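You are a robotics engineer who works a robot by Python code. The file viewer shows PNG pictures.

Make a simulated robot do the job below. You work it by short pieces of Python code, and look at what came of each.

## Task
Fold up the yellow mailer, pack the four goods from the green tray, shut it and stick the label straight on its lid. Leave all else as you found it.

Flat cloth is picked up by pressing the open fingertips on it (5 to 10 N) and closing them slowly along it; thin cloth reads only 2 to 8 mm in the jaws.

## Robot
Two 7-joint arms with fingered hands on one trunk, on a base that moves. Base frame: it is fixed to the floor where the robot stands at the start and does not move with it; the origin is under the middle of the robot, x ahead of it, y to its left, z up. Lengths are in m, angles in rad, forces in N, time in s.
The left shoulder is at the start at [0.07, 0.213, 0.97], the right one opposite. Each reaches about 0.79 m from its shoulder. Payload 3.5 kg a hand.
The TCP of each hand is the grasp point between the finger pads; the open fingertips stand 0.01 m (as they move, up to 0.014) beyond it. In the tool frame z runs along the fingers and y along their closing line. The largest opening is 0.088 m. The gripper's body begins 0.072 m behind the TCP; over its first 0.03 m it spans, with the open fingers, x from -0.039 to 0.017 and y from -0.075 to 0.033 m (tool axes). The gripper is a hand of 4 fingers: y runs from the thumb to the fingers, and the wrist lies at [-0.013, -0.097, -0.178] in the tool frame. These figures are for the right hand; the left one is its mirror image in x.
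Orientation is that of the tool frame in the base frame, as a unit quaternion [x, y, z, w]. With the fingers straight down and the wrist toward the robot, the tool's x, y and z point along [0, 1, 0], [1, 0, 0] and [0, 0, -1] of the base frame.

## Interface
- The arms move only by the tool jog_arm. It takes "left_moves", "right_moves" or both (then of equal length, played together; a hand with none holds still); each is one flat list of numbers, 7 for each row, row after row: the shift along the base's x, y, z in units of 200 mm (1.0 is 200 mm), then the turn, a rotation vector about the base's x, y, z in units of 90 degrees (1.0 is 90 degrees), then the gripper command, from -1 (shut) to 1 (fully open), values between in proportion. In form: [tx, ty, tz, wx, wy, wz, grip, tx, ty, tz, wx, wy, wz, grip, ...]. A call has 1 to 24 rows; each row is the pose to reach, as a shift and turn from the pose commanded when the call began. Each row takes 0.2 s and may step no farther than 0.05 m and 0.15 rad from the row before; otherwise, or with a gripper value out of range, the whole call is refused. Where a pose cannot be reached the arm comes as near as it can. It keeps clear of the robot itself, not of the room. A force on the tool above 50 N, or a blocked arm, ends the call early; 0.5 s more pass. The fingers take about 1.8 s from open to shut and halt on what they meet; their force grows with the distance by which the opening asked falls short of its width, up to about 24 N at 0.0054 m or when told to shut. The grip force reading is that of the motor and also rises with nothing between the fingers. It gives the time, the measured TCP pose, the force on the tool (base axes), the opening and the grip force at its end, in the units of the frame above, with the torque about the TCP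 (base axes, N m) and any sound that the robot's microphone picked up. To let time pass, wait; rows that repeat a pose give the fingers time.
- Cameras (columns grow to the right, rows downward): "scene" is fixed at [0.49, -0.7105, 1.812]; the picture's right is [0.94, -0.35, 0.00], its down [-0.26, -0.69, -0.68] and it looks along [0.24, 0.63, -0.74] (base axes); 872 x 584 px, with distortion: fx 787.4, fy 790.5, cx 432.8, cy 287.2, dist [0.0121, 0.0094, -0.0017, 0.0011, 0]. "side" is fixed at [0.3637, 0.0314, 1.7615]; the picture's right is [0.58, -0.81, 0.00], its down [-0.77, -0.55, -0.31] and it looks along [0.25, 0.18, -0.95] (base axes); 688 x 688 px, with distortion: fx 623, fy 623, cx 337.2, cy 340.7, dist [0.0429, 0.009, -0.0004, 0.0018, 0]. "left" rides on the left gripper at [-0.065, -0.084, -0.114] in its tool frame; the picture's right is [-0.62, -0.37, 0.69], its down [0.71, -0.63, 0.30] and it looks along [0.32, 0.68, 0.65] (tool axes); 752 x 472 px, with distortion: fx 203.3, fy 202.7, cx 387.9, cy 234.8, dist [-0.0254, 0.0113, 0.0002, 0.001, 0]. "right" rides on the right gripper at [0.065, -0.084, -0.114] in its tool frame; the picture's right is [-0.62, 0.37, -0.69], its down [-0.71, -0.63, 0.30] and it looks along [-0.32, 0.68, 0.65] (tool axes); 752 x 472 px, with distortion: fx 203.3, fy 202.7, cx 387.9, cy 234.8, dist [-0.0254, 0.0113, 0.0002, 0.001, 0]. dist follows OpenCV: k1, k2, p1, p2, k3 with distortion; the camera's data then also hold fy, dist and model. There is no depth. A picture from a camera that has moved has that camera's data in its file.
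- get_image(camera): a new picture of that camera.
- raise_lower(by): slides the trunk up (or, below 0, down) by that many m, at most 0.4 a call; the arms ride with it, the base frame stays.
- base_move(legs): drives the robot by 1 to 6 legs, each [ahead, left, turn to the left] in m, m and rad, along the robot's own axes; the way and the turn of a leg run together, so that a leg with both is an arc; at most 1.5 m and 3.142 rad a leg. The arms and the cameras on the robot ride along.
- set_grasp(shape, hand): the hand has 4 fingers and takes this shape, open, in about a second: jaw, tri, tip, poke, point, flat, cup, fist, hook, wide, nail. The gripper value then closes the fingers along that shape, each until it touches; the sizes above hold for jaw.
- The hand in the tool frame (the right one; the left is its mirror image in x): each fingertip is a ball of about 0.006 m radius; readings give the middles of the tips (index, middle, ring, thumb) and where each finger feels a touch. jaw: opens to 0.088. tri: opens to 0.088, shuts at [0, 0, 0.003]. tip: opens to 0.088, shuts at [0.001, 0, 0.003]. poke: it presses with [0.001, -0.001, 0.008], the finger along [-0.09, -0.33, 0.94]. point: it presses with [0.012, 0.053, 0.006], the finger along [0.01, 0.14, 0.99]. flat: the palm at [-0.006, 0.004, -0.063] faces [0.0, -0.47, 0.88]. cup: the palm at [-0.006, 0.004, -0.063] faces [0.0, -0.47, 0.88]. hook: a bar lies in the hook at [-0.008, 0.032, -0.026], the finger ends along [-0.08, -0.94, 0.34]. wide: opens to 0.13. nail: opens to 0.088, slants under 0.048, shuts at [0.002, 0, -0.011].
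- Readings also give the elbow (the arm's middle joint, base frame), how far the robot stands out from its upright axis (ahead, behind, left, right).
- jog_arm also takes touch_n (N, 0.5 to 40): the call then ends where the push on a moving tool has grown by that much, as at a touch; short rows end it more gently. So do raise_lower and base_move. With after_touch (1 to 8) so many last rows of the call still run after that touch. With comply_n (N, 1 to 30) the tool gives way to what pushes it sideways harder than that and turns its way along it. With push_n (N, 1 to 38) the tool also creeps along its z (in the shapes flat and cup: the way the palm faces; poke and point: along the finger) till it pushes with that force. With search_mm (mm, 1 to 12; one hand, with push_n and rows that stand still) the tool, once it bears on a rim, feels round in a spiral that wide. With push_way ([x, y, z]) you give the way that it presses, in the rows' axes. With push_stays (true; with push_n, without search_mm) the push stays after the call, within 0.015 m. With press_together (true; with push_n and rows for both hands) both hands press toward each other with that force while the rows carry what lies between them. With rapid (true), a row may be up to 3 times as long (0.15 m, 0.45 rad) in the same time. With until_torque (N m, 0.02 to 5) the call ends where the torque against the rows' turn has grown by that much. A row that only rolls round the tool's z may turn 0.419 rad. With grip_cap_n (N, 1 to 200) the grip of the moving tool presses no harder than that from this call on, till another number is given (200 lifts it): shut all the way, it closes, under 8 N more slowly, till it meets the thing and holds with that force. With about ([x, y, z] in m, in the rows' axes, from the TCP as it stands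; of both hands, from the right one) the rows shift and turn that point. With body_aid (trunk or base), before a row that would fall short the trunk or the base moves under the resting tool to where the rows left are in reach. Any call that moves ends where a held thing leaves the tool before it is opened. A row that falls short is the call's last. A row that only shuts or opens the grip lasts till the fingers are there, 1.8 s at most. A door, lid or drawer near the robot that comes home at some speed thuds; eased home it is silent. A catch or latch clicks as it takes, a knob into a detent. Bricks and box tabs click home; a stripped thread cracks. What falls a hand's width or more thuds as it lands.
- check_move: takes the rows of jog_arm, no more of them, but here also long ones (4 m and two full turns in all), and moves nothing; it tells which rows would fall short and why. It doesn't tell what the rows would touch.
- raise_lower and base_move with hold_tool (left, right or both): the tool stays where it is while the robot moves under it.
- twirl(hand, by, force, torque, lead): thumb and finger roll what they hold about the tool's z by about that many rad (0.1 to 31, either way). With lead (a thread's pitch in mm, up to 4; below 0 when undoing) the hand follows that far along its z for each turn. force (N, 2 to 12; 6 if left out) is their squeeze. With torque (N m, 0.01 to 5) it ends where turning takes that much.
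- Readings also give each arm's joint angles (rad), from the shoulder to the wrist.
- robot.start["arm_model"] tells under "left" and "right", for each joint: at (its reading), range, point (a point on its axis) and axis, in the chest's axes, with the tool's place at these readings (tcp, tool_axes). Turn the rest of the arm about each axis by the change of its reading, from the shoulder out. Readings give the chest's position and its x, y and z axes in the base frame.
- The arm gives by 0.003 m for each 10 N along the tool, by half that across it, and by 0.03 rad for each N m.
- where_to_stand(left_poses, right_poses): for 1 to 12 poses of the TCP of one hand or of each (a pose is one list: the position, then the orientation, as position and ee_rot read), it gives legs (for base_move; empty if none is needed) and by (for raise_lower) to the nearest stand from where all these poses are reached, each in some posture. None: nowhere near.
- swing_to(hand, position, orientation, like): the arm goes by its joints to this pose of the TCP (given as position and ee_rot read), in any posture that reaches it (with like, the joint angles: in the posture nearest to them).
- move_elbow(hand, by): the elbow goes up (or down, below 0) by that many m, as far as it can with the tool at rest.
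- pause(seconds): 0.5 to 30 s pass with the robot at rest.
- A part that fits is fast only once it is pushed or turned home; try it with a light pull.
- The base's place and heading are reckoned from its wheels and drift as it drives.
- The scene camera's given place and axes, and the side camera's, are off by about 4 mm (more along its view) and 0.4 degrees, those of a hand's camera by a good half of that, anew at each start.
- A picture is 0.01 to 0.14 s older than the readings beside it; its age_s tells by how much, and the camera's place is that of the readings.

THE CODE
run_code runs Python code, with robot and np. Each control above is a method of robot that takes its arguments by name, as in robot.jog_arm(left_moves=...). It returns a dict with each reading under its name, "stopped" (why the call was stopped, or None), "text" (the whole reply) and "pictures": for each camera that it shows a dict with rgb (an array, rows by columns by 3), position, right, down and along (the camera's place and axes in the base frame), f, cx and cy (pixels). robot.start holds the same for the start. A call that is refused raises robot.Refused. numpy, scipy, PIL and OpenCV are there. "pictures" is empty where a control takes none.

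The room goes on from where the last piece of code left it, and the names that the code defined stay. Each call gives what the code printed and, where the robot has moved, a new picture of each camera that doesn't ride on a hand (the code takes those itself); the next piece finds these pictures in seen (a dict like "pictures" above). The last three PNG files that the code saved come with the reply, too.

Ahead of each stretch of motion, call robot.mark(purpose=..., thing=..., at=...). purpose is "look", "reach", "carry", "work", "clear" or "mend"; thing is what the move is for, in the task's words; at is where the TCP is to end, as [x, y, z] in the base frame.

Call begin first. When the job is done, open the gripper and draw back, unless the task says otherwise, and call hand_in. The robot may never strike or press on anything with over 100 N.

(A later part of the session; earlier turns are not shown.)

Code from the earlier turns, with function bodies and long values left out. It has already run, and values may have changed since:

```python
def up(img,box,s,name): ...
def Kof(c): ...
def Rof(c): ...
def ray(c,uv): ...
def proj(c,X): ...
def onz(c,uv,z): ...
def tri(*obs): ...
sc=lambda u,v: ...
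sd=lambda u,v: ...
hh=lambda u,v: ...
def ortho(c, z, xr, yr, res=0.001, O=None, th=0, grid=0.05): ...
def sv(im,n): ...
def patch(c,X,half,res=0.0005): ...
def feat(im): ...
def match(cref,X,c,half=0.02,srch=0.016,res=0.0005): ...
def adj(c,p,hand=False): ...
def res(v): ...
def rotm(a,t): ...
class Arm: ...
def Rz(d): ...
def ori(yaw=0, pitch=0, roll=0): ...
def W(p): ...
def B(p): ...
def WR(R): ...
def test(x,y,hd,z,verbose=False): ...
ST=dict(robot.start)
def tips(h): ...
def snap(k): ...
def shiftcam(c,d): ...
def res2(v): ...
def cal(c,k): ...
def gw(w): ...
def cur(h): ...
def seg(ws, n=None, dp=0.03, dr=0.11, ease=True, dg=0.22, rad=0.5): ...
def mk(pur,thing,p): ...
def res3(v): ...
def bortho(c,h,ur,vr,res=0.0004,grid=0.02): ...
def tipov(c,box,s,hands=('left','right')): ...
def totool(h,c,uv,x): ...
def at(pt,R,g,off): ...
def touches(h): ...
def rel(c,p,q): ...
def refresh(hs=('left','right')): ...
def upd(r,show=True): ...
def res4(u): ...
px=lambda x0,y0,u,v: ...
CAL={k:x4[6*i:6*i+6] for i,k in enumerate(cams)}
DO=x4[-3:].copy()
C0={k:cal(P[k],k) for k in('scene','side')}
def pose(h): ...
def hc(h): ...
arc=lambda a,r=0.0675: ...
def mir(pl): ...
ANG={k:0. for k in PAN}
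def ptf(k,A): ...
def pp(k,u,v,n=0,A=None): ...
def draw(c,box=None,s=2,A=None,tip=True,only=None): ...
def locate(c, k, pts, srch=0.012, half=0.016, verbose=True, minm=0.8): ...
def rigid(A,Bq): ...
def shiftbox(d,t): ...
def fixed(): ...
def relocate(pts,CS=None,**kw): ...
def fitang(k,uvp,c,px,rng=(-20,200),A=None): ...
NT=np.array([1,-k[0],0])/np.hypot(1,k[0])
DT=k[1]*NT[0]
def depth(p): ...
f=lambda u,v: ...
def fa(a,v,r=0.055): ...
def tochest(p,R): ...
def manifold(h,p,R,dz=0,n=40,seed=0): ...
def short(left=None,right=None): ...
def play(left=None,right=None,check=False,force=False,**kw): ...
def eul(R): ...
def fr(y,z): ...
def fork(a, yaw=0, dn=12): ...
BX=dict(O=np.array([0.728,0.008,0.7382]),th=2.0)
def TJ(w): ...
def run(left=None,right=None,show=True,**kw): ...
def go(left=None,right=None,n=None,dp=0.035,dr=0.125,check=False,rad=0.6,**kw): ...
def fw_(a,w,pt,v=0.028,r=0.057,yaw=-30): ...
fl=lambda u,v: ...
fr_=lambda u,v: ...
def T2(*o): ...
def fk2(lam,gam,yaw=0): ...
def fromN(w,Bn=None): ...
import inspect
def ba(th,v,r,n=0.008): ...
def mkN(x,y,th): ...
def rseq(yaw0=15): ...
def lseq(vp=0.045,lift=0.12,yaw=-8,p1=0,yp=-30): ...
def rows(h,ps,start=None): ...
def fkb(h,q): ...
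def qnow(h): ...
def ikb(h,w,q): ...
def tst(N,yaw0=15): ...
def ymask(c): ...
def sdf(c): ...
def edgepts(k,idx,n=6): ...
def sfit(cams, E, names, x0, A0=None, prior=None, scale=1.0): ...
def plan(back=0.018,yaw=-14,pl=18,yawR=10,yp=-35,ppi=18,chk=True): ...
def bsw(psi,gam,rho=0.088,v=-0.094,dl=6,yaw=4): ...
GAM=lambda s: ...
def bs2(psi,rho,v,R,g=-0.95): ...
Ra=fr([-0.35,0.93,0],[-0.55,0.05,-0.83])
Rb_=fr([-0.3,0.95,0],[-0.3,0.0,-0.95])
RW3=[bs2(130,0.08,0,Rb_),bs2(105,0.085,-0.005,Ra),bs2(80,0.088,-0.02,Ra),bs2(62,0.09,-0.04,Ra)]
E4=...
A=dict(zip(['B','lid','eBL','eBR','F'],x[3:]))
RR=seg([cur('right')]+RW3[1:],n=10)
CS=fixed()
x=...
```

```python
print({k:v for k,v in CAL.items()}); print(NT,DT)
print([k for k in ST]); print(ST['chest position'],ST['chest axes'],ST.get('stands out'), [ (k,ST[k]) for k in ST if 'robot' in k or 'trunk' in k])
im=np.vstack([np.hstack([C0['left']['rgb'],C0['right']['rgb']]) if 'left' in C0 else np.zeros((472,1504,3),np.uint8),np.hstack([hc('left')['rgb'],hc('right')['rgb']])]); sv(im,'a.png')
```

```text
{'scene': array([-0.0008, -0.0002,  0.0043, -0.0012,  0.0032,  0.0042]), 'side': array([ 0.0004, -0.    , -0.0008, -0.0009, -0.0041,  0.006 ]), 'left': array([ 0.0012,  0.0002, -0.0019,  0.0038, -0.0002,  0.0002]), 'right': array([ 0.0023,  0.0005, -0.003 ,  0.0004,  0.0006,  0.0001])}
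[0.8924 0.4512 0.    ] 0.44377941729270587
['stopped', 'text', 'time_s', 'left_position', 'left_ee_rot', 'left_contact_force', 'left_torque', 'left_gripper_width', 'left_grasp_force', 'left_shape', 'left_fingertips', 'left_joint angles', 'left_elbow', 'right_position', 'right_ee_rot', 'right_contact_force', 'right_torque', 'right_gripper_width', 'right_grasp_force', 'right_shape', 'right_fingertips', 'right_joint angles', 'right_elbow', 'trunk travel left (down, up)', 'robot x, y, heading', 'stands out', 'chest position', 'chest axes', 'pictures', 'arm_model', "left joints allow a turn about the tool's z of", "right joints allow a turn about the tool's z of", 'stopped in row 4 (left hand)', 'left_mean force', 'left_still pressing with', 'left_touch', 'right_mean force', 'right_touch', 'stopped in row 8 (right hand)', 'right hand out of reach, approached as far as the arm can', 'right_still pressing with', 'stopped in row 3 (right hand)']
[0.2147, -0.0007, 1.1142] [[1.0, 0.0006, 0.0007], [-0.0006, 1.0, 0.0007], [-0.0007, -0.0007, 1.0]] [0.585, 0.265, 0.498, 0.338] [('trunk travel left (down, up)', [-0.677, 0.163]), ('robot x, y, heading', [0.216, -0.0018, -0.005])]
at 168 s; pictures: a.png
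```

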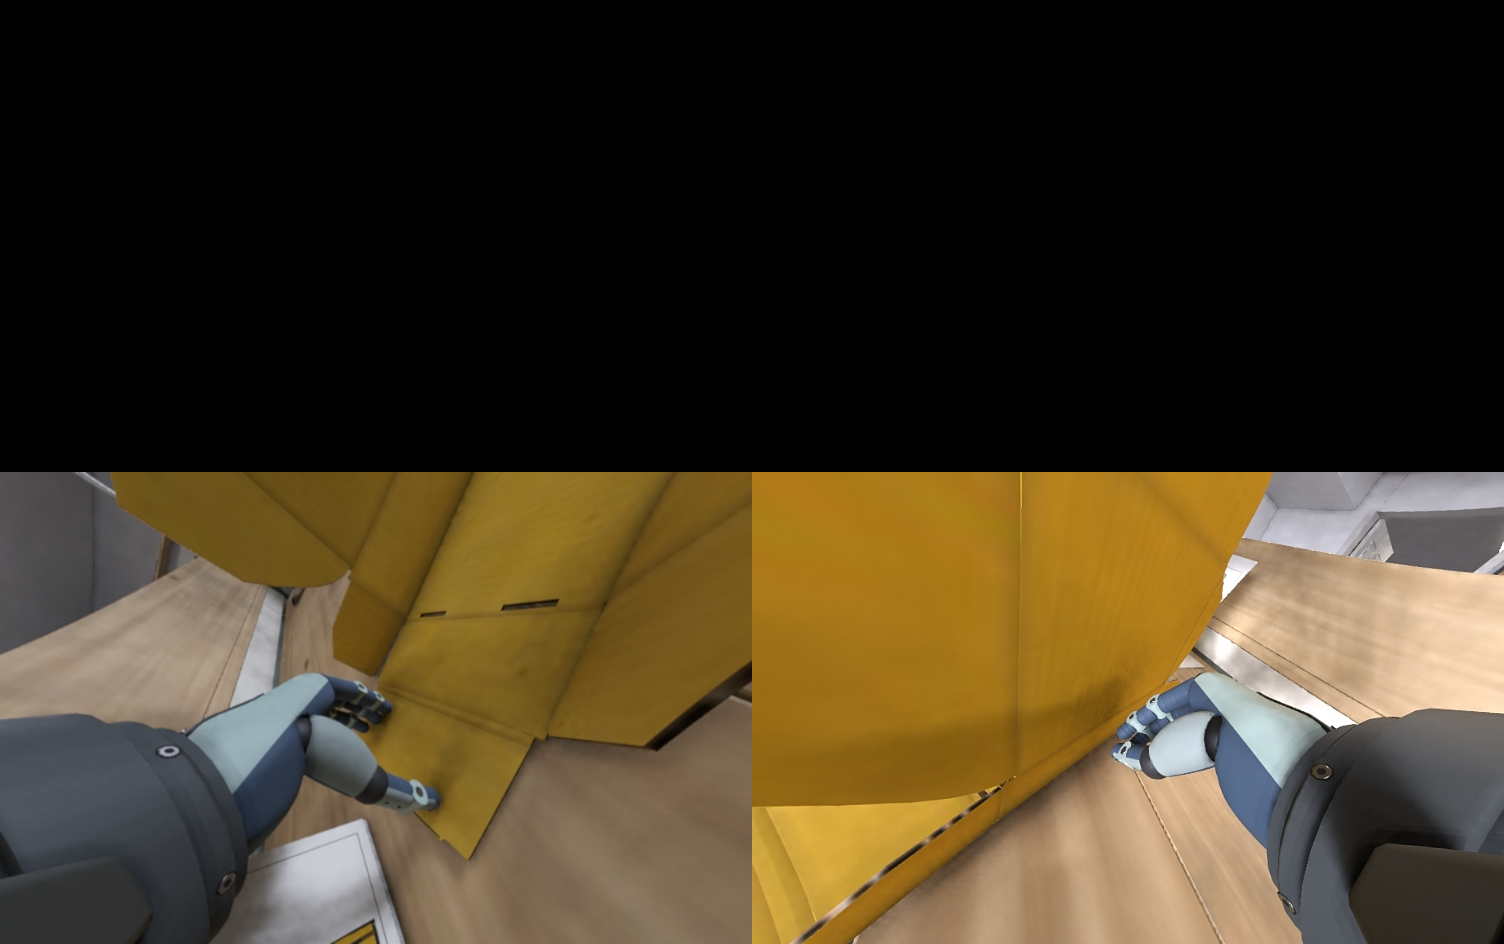

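```python
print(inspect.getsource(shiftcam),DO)
SD=np.array([-NT[1],NT[0],0]); THB=np.degrees(np.arctan2(NT[1],NT[0]))
def sd(s,d,h=0): return NT*(DT+d)+SD*s+[0,0,0.7382+h]
def tosd(p): p=np.array(p); return np.array([p@SD,p@NT-DT,p[2]-0.7382])
N2={'O':sd(-0.325,0.046),'th':THB}
rob0=np.array(ST['robot x, y, heading']); tgt=N2['O']-0.485*NT; om=np.radians(THB)-rob0[2]
def Vm(o): return np.array([[np.sin(o)/o,-(1-np.cos(o))/o],[(1-np.cos(o))/o,np.sin(o)/o]])
leg=np.r_[np.linalg.solve(Vm(om),Rz(-np.degrees(rob0[2]))[:2,:2]@(tgt[:2]-rob0[:2])),om]; print(N2,tgt,leg)
def ride(P,t=1.0):
    d=Rz(np.degrees(rob0[2]))[:2,:2]@(Vm(om*t)@(leg[:2]*t)); o=np.r_[rob0[:2],0]
    return o+np.r_[d,0]+Rz(np.degrees(om*t))@(np.array(P)-o)
def unride(w):
    p,R,g=w; Rr=Rz(np.degrees(om)); o=np.r_[rob0[:2],0]; return B(o+Rr.T@(W(p)-ride(o))),Rr.T@R,g
Lpost=(np.array([-0.115,0.02,0.125]),ori(-4,18),gw(0.05)); Lpre=unride(Lpost); print(Lpre[0],eul(Lpre[1]))
Rpost=fromN((np.array([0.0,-0.27,0.14]),ori(72,8),gw(0.05)),N2); Rpre=unride(Rpost); print(Rpre[0],eul(Rpre[1]))
for nm_,w,cam in(('L',Lpre,[-.065,-.084,-.114]),('R',Rpre,[.065,-.084,-.114])):
    for t in(0.01,0.33,0.66,1):
        print(nm_,t,[B(ride(W(w[0]+w[1]@np.array(o)),t)).round(3) for o in([0,0,0],[0,-.097,-.178],cam)])
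cr=cur('right'); cl=cur('left')
Rm=(cr[0]+[0.05,-0.05,0.02],cr[1],-0.6)
print(short(left=[(cl[0]+[0,0,0.05],cl[1],cl[2]),Lpre],right=[Rm,Rpre]))
print({k:list(v) for k,v in {'p':robot.start['pictures']}.items()})
```

```text
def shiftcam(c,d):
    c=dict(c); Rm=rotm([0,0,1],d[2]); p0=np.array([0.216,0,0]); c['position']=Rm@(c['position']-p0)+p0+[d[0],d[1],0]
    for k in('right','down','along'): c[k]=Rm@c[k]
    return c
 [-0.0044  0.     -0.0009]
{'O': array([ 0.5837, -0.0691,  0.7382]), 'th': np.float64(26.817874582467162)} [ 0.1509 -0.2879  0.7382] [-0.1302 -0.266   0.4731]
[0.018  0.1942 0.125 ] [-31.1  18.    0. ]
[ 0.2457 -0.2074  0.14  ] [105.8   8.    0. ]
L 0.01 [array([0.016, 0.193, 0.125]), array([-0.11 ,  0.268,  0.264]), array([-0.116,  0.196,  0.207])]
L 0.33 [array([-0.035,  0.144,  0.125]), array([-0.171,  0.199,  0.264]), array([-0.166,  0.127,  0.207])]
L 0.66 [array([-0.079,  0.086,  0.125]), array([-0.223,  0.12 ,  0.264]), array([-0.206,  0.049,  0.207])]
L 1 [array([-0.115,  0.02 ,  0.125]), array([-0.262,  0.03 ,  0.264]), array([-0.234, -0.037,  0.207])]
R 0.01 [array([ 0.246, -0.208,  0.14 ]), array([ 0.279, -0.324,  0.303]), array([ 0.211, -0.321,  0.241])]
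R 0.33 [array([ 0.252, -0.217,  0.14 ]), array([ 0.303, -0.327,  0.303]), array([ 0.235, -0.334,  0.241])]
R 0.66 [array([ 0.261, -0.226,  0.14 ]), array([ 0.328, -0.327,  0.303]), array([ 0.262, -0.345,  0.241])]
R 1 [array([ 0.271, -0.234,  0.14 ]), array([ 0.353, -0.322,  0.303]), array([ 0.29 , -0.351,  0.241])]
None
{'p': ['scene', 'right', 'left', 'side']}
at 168 s; pictures: scene, side
```

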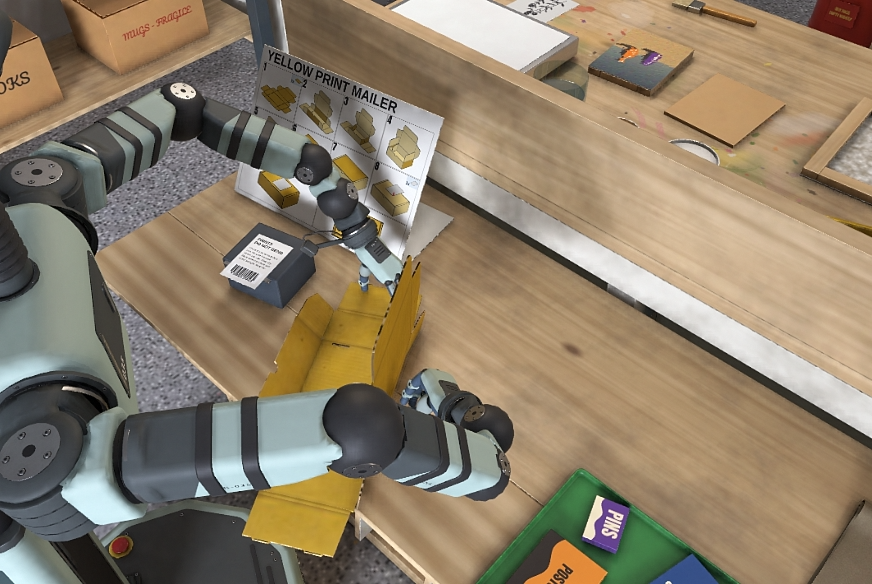

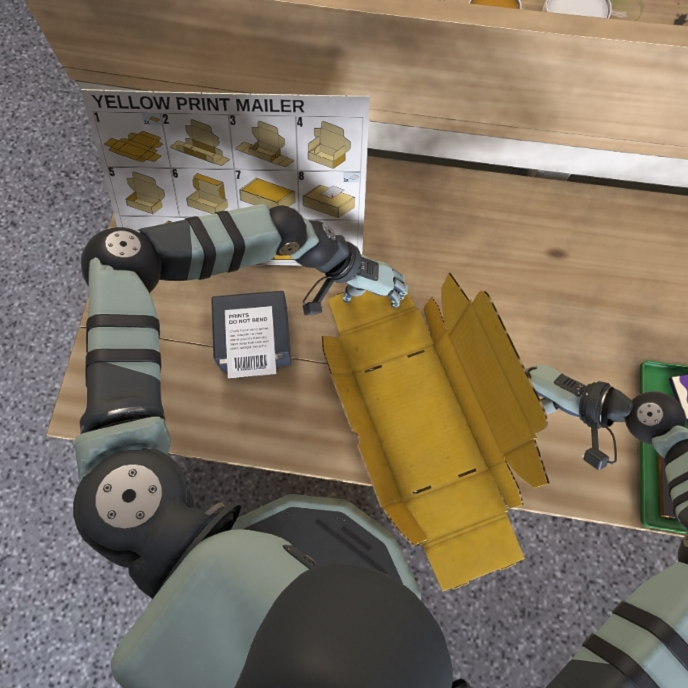

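```python
dz=np.array([0,0,0.007])
mk('clear','mailer blank',Lpre[0])
LL=seg([cl,(cl[0]+[0,-0.003,0.05],cl[1],cl[2]),(Lpre[0]+dz,Lpre[1],Lpre[2])],n=9)
RR=seg([cr,Rm,Rpre],n=9)
r=play(left=LL,right=RR)
GP2=hc('right')
sp=robot.start['pictures']
sv(np.vstack([np.hstack([sp['left']['rgb'],sp['right']['rgb']]),np.hstack([hc('left')['rgb'],hc('right')['rgb']])]),'a.png')
```

```text
t 170.5 stopped: None
  l box [0.0143 0.1965 0.1154] F [-0.5  0.7  0.1] w 0.0519 gf 0.1 q [1.433, 1.084, 1.484, 1.682, 0.534, -0.38, -1.979]
  r box [ 0.2455 -0.2067  0.1381] F [ 0.8 -0.5 -0.4] w 0.0489 gf 0.1 q [2.18, 0.387, -0.443, 1.581, -1.096, -0.476, -1.241]
at 171 s; pictures: scene, side, a.png
```

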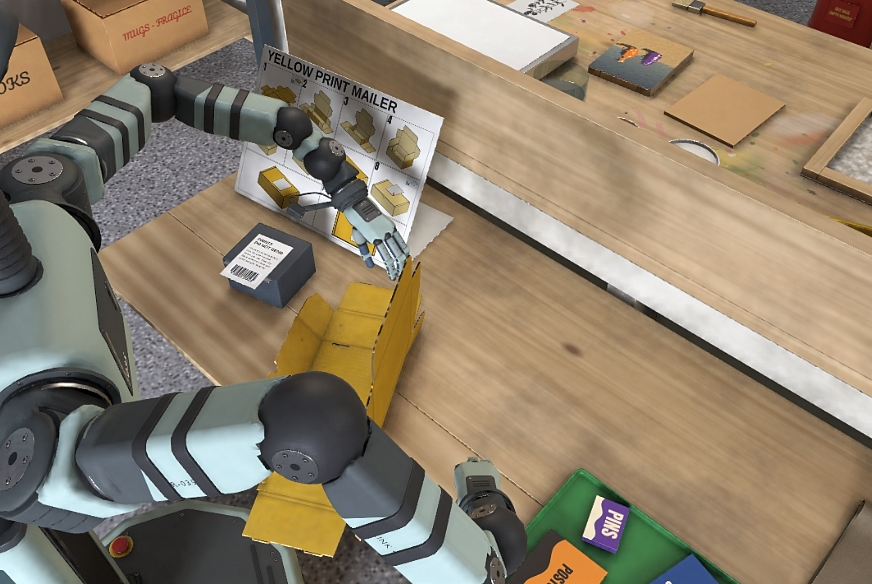

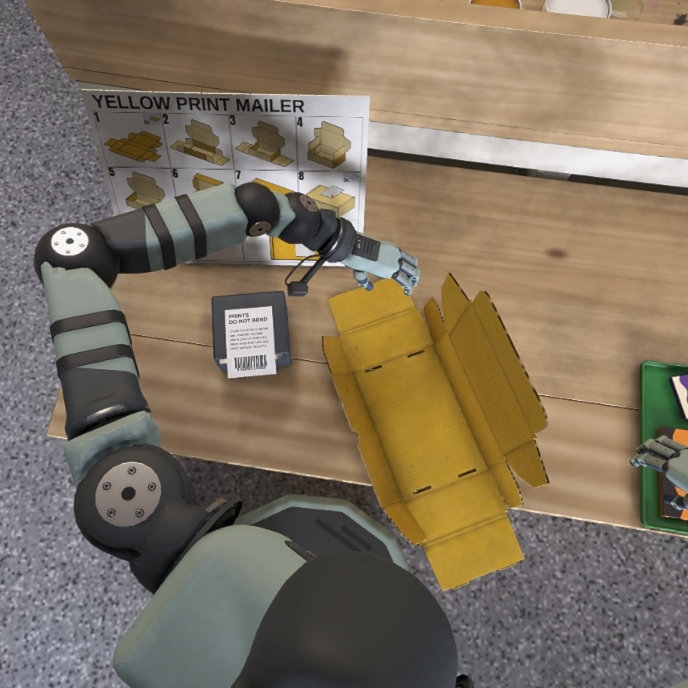

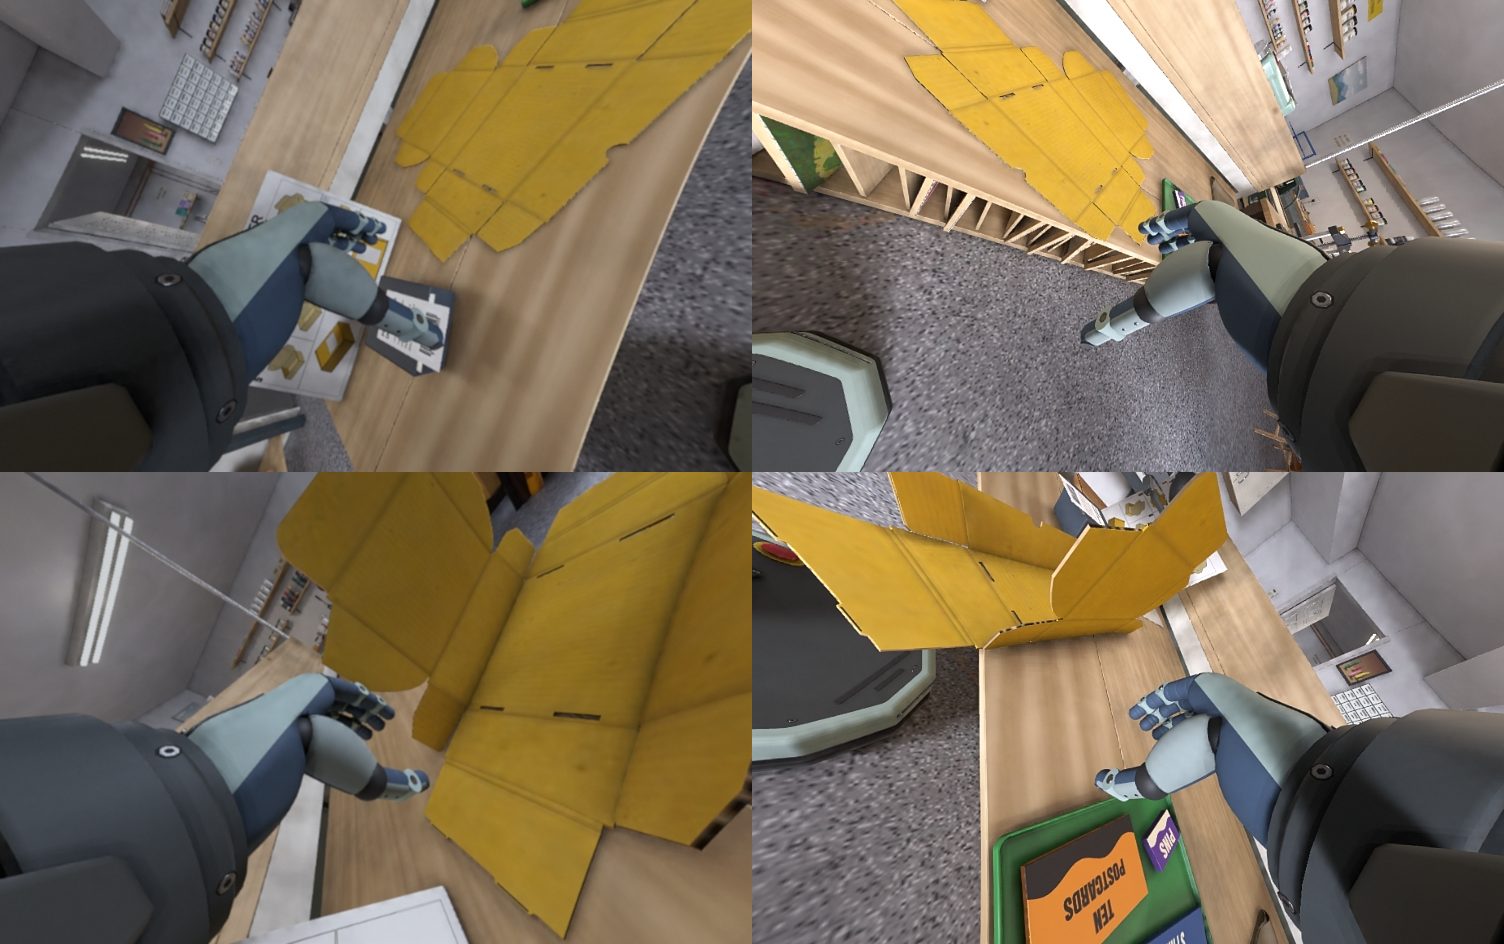

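```python
mk('reach','front wall of the mailer',Lpost[0])
r=upd(robot.base_move(legs=[[float(x) for x in leg]]))
print(ST['robot x, y, heading'],ST['chest position'])
CS=fixed()
sv(draw(CS['side'],(280,230,688,640),3),'a.png'); sv(draw(hc('left'),None,1.6),'b.png'); sv(draw(hc('right'),None,1.6),'c.png')
```

```text
t 172.9 stopped: None
  l box [-0.1143  0.0174  0.1159] F [0.2 0.3 0.4] w 0.0519 gf 0.0 q [1.433, 1.086, 1.484, 1.684, 0.534, -0.38, -1.977]
  r box [ 0.2759 -0.235   0.1386] F [-0.4  0.1  0.6] w 0.0489 gf 0.0 q [2.18, 0.387, -0.443, 1.583, -1.096, -0.476, -1.241]
[0.1567, -0.2927, 0.479] [0.1556, -0.292, 1.1169]
at 173 s; pictures: scene, side, a.png, b.png, c.png
```

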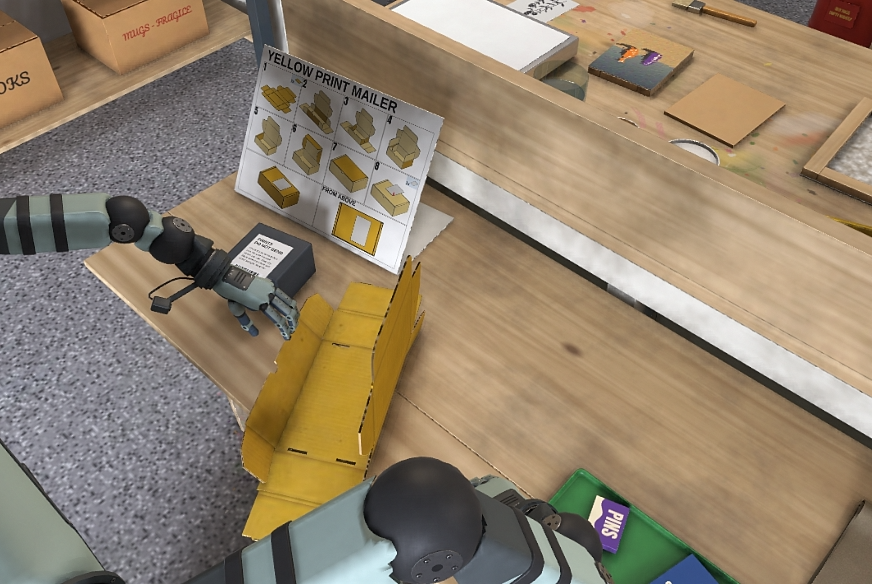

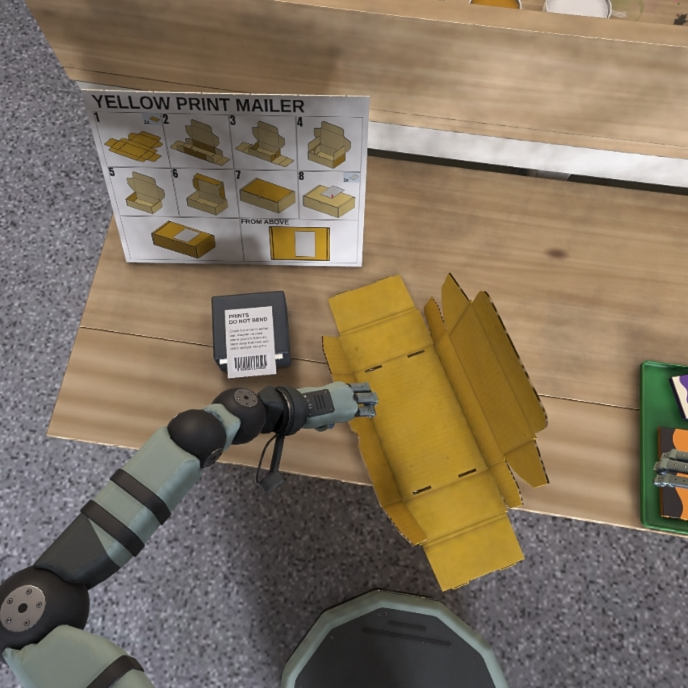

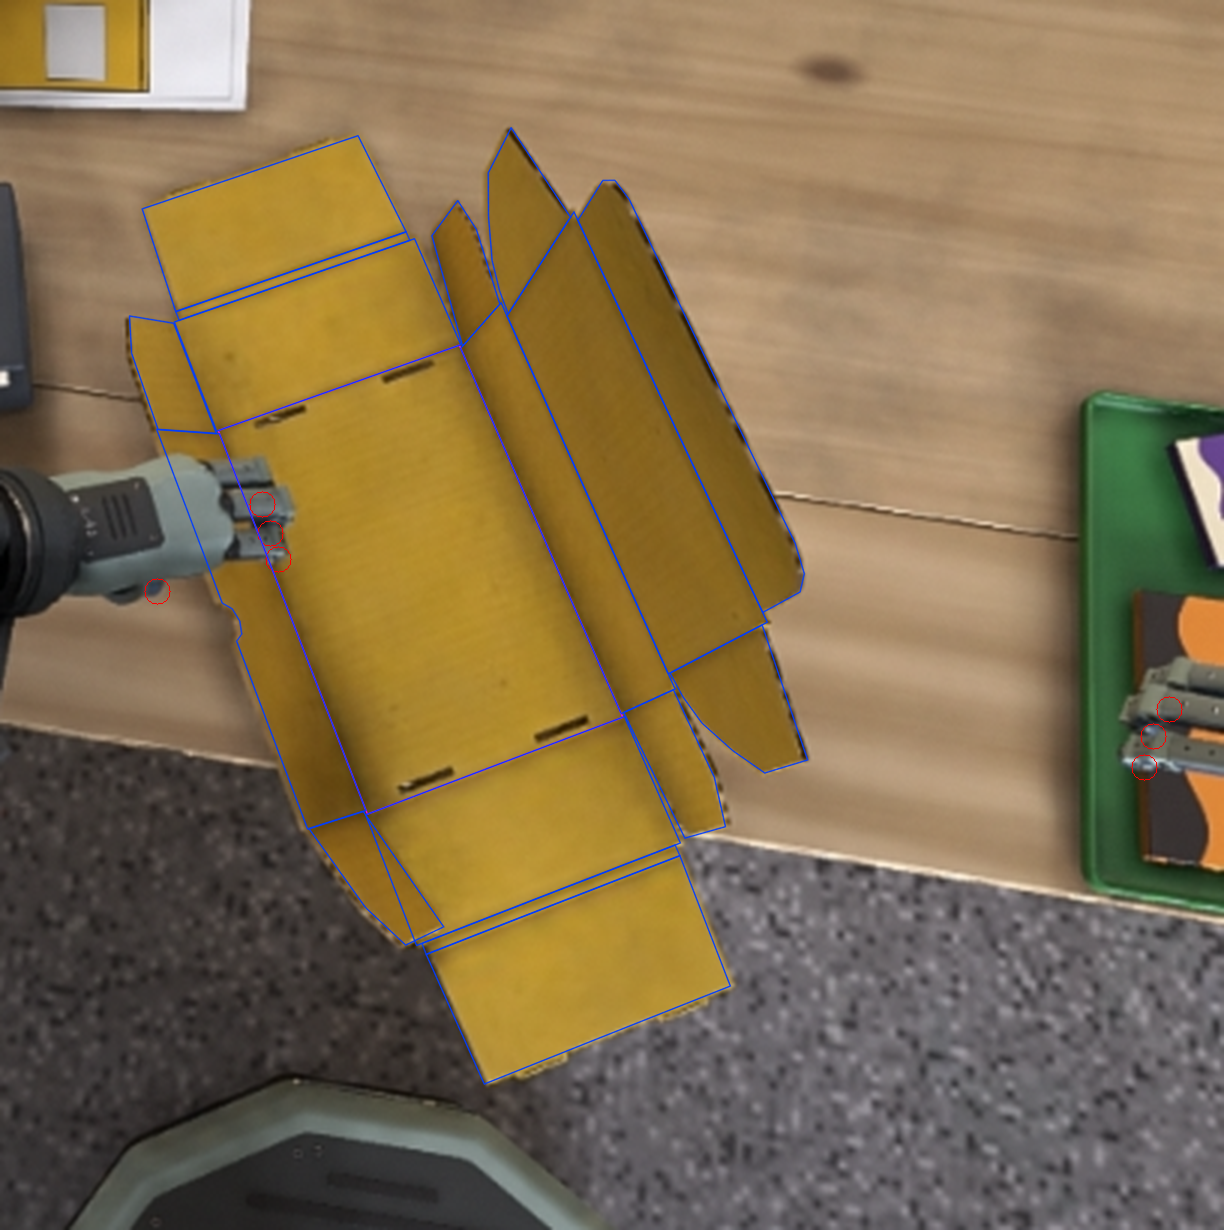

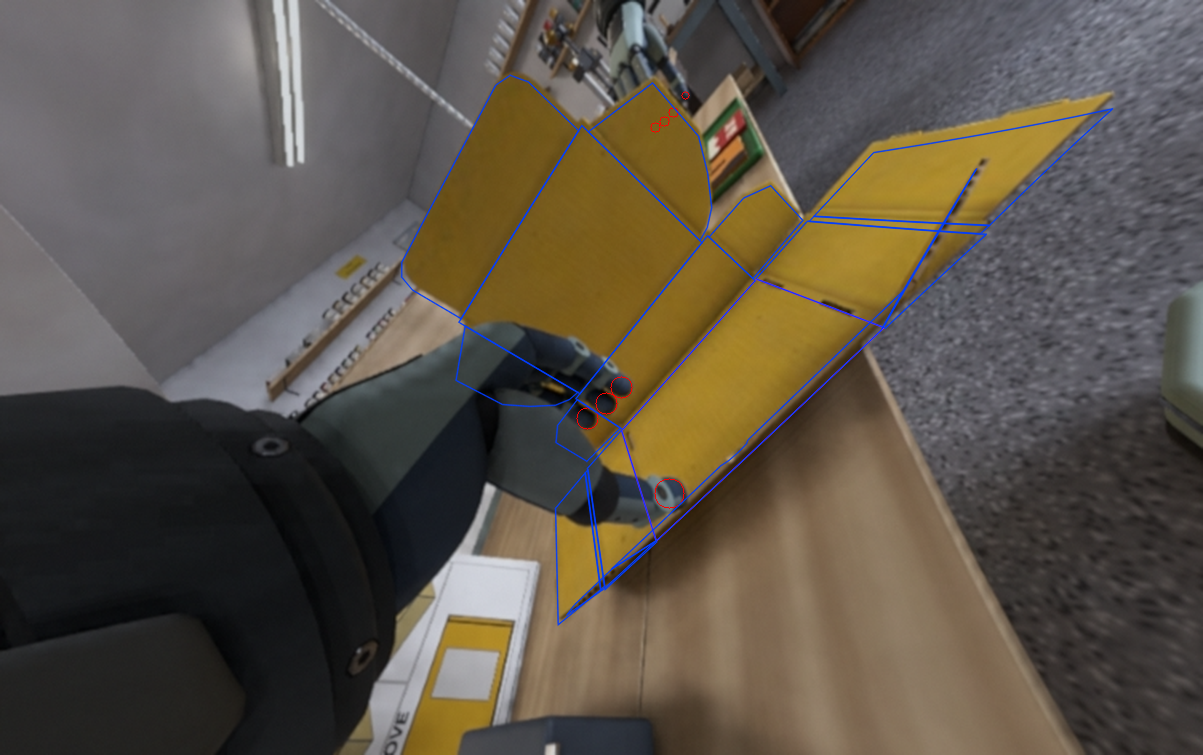

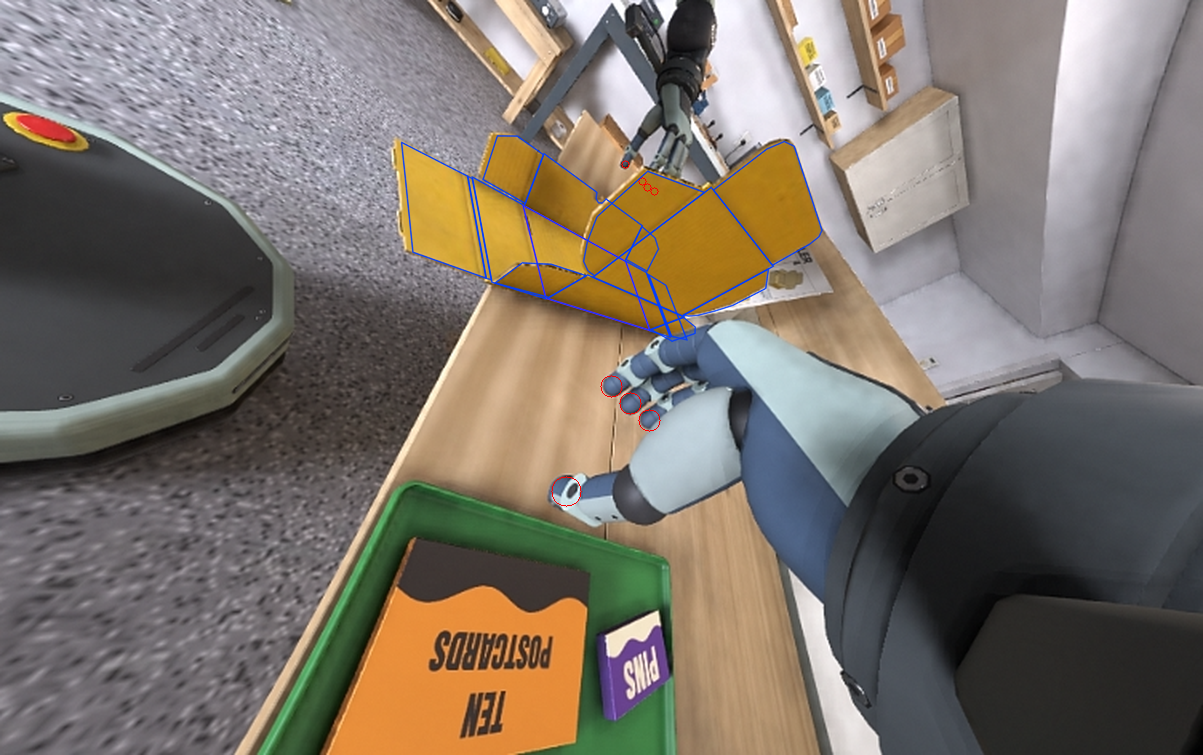

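```python
GP3=hc('right'); GP3l=hc('left')
E5=edgepts('iL',[0,1,2],4)+edgepts('iR',[0,2])+edgepts('tuck',[0,3,6])+edgepts('dR',[1,2,3,4,5],3)+edgepts('eBL',[2,3],3)+edgepts('eBR',[1,2,3],3)+edgepts('dL',[2,3,4,5],3)+edgepts('F',[1,6])+edgepts('eFR',[1,2,3],3)+edgepts('oR',[0,2],3)+edgepts('B',[3],8)
xa,_=sfit([CS['side'],CS['scene']],E5,['x','y','yaw'],[0,0,0])
xl,_=sfit([hc('left')],E5,['x','y','yaw'],[0,0,0]); xr,_=sfit([hc('right')],E5,['x','y','yaw'],[0,0,0])
xb,_=sfit([hc('left'),hc('right')],E5,['x','y','yaw'],[0,0,0])
z=0.7382
for p in((60,437),(300,474),(600,520)): print('edge side',tosd(onz(CS['side'],np.array(p,float),z)))
for p in((641,380),(641,515)): print('tray',tosd(onz(CS['side'],np.array(p,float),z+0.012)))
for p in((236/1.6,754/1.6),(486/1.6,290/1.6)): print('edge R',tosd(onz(hc('right'),np.array(p,float),z)))
for p in((1078/1.6,752/1.6),(866/1.6,346/1.6)): print('edge L',tosd(onz(hc('left'),np.array(p,float),z)))
for p in((289,362),(286,291),(212,296)): print('disp',tosd(onz(CS['side'],np.array(p,float),z+0.072)))
print(tosd(BX['O']))
```

```text
{'x': 0.3, 'y': 0.5, 'yaw': 0.0} inl 0.6
{'x': 1.5, 'y': -4.0, 'yaw': 0.3} inl 0.5
{'x': 1.3, 'y': -5.1, 'yaw': 0.5} inl 0.65
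{'x': 1.3, 'y': -4.7, 'yaw': 0.5} inl 0.57
edge side [ 0.3293 -0.0012  0.    ]
edge side [-0.0675  0.0002  0.    ]
edge side [-0.5437  0.0059  0.    ]
tray [-0.6006  0.2409  0.012 ]
tray [-0.6004  0.0226  0.012 ]
edge R [-0.7186 -0.0021  0.    ]
edge R [-0.413  -0.0032  0.    ]
edge L [-0.0547 -0.004   0.    ]
edge L [-0.2261 -0.0029  0.    ]
disp [-0.0247  0.1625  0.072 ]
disp [0.0021 0.2819 0.072 ]
disp [0.1205 0.2538 0.072 ]
[-0.2448  0.1184  0.    ]
at 173 s; pictures: none, as the robot has not moved
```

```python
DO=DO-np.array([-0.0021,-0.0049,0]); DT=DT-0.003; shiftbox([0.0013,-0.0047],0.3)
N2={'O':sd(-0.325,0.047),'th':THB}
cl=cur('left'); pin=pp('F',-.118,0.03); Rp=ori(-2,25)
Lw=[cl,(pin+[-0.014,0,0.028],Rp,gw(0.04)),(pin+0.004*Rp[:,1],Rp,gw(0.025)),(pin,Rp,-1)]
def Nmix(t):
    ts=min(1,t*1.6); a=tosd(BX['O']); b=tosd(N2['O']); return {'O':sd(a[0]+(b[0]-a[0])*ts,a[1]+(b[1]-a[1])*t),'th':BX['th']+(N2['th']-BX['th'])*t}
ease=lambda t:0.5*t+0.5*(0.5-0.5*np.cos(np.pi*t))
Lmove=[fromN((pin+[0,0,0.003],ori(-2+7*min(1,3*t),25),-1),Nmix(ease(t))) for t in np.linspace(0,1,17)[1:]]
Lafter=[fromN(w,N2) for w in[(pin+[0.02,0,0.005],ori(0,10),gw(0.045)),(np.array([-0.045,0.0,0.075]),ori(-15,5),gw(0.04)),(np.array([0.0,0.0,0.05]),ori(-15,5),gw(0.04))]]
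print(short(left=Lw[1:]+Lmove[1::2]+Lafter))
for t in(0,.25,.5,.75,1):
    Nn=Nmix(t); f=lambda u,v: tosd(Nn['O']+Rz(Nn['th'])@[u,v,0])[:2].round(3)
    print(t,'Lwing',f(-.07,.257),f(.07,.257),'Rwing',f(-.07,-.257),f(.07,-.257))
```

```text
box now {'O': array([0.6106, 0.0305, 0.7382]), 'th': np.float64(-33.74381411335058)}
left hand would fall short: row 9, 10, 11, 12, 13 (row 9: joint 5, 7 at its end (1 is at the shoulder); short by 0.013 m and 0.087 rad; another posture of the arm reaches the last pose; with body_aid the robot looks for a place from which the rows are in reach)
0 Lwing [-0.061  0.307] [-0.183  0.376] Rwing [-0.314 -0.14 ] [-0.436 -0.071]
0.25 Lwing [-0.049  0.234] [-0.148  0.332] Rwing [-0.409 -0.132] [-0.509 -0.034]
0.5 Lwing [-0.052  0.152] [-0.123  0.272] Rwing [-0.496 -0.108] [-0.567  0.013]
0.75 Lwing [-0.059  0.064] [-0.095  0.199] Rwing [-0.555 -0.07 ] [-0.591  0.065]
1 Lwing [-0.068 -0.023] [-0.068  0.117] Rwing [-0.582 -0.023] [-0.582  0.117]
at 173 s; pictures: scene, side
```

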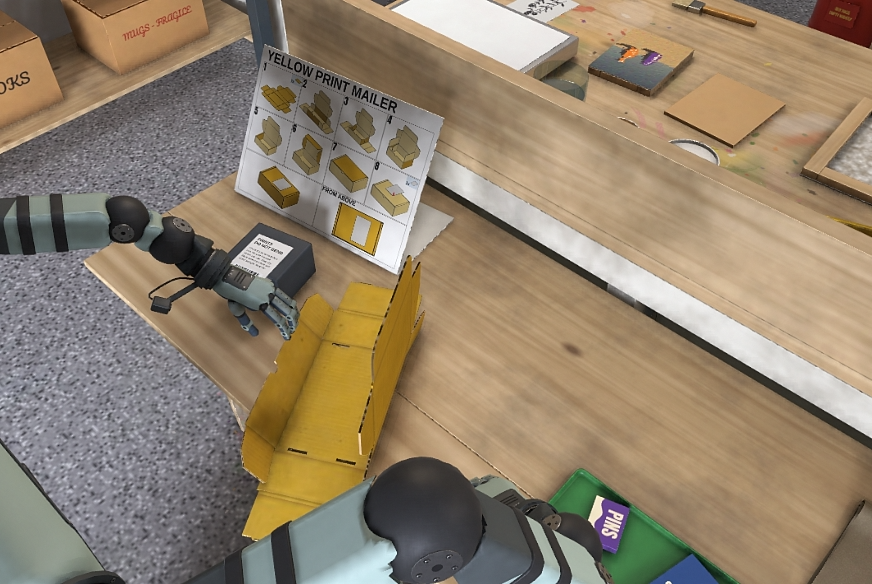

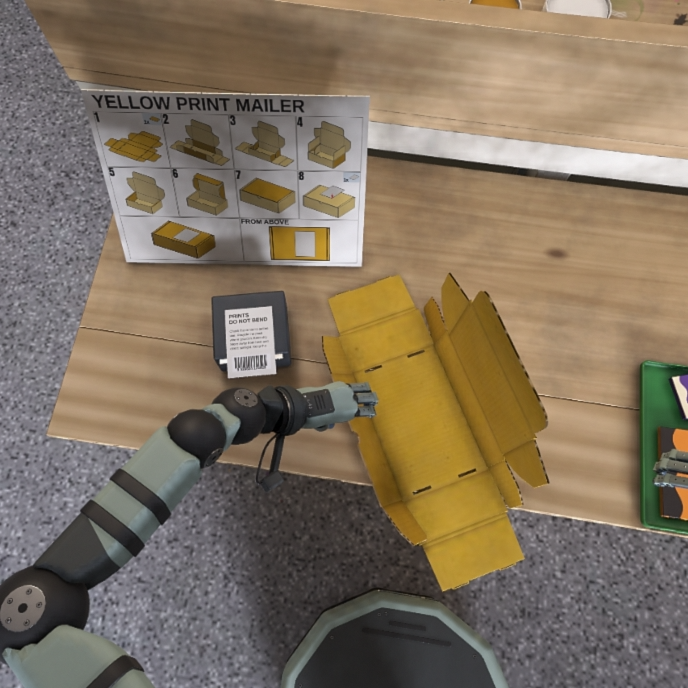

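```python
def mkmove(vp,p0,p1,yend):
    pin=pp('F',-.118,vp); Rp=ori(-2,p0)
    Lw=[cl,(pin+[-0.014,0,0.028],Rp,gw(0.04)),(pin+0.004*Rp[:,1],Rp,gw(0.025)),(pin,Rp,-1)]
    Lmove=[fromN((pin+[0,0,0.003],ori(np.interp(t,[0,.3,.8,1],[-2,5,5,yend]),p0+(p1-p0)*t),-1),Nmix(ease(t))) for t in np.linspace(0,1,17)[1:]]
    return pin,Lw,Lmove
for vp in(0.03,0.06):
  for p0,p1 in((22,14),(18,8),(22,22)):
    for yend in(4,-2):
        pin,Lw,Lmove=mkmove(vp,p0,p1,yend)
        s=short(left=Lw[1:]+Lmove[1::2]+Lafter); print(vp,p0,p1,yend,s and s[28:120])
m=manifold('left',*mkmove(0.03,22,14,2)[2][-1][:2],n=30); print(m[::3].round(2))
```

```text
0.03 22 14 4 None
0.03 22 14 -2 None
0.03 18 8 4 None
0.03 18 8 -2 None
0.03 22 22 4 None
0.03 22 22 -2 None
0.06 22 14 4 None
0.06 22 14 -2 None
0.06 18 8 4 None
0.06 18 8 -2 None
0.06 22 22 4 None
0.06 22 22 -2 None
[[-0.21 -0.24  2.3   2.18 -1.35  0.7   2.22  0.03  0.12 -0.28]
 [ 1.52 -0.02  0.46  2.17 -1.47  1.87 -1.82  0.36  0.19 -0.04]
 [ 1.25  0.38  0.96  2.22 -0.58  1.75 -1.56  0.33  0.3  -0.1 ]
 [ 0.77  0.51  1.66  2.23  0.44  1.75 -1.2   0.26  0.33 -0.19]]
at 173 s; pictures: scene, side
```

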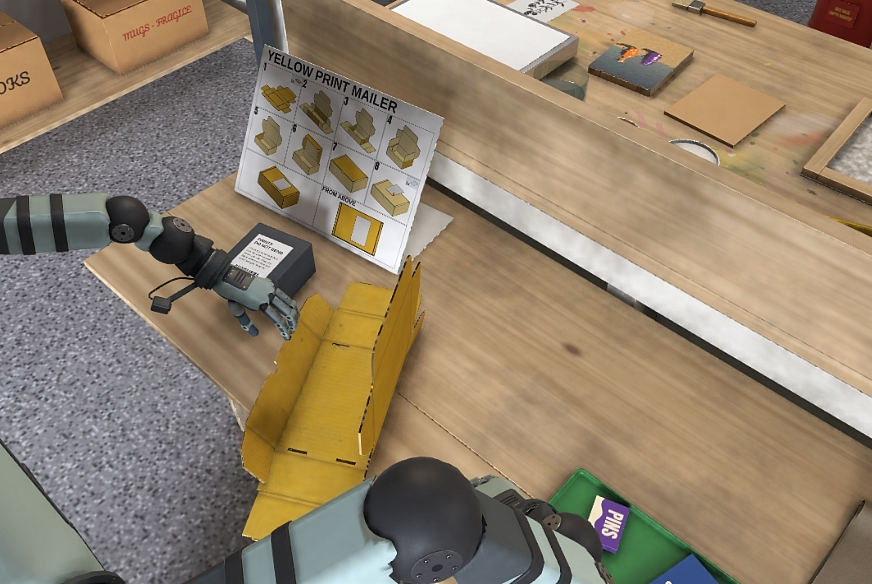

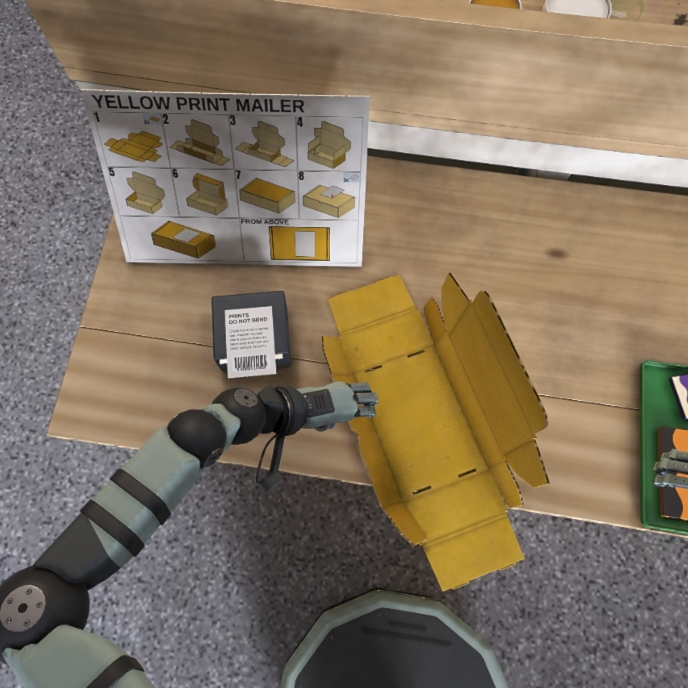

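```python
pin,Lw,Lmove=mkmove(0.035,22,16,4)
mk('reach','front wall of the mailer',pin)
LL=seg(Lw,n=10,dg=0.2); r=play(left=LL+[LL[-1]]*2,grip_cap_n=20)
print(tips('left'))
if r['left_grasp_force']>10 and r['left_gripper_width']<0.006:
    mk('carry','mailer blank',Lmove[-1][0])
    r=play(left=Lmove[:13])
    CS=fixed(); Nn=Nmix(ease(13/16)); BX['O']=Nn['O'].copy(); BX['th']=Nn['th']
    for y0 in(0,-6):
        x,_=sfit([CS['side'],CS['scene']],E5,['x','y','yaw'],[0,y0*1.7,y0])
    sv(draw(CS['side'],(280,230,688,640),3),'a.png')
```

```text
t 176.1 stopped: None
  l box [-0.0992  0.0357  0.0374] F [0.  0.  0.8] w 0.0048 gf 20.1 q [1.23, 0.977, 1.426, 1.494, 0.246, -0.414, -2.054]
  r box [ 0.2726 -0.231   0.1386] F [-0.6 -0.  -0.4] w 0.0489 gf 0.2 q [2.18, 0.387, -0.443, 1.581, -1.096, -0.476, -1.241]
  | left_mean force: [0.4, 0.25, 0.65]
  | left_touch: [[-0.0074, 0.0016, 0.0029], [0.0085, 0.0018, 0.0024], [0.0231, 0.0015, 0.0013], [-0.0026, -0.0002, 0.0001]]
  | right_mean force: [0.47, -0.49, -0.2]
[[-0.0931  0.0274  0.0373]
 [-0.0927  0.0449  0.0382]
 [-0.0933  0.0586  0.039 ]
 [-0.1032  0.0336  0.0342]]
t 180.1 stopped: None
  l box [-0.0506 -0.1487  0.0401] F [ 0.1 -0.4  0.2] w 0.0044 gf 19.7 q [1.559, 0.054, 0.372, 2.206, -1.361, 1.693, -1.737]
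  r box [ 0.2727 -0.231   0.1382] F [-0.6 -0.3 -0.1] w 0.0489 gf 0.0 q [2.176, 0.389, -0.442, 1.58, -1.096, -0.475, -1.243]
  | left_touch: [[-0.0028, 0.0012, 0.0033], [0.0084, 0.0019, 0.0027], [0.0229, 0.0011, 0.002], [0.0011, -0.0019, -0.0008]]
{'x': 6.4, 'y': 8.8, 'yaw': 3.9} inl 0.32
{'x': 6.4, 'y': 8.8, 'yaw': 3.9} inl 0.32
at 180 s; pictures: scene, side, a.png
```

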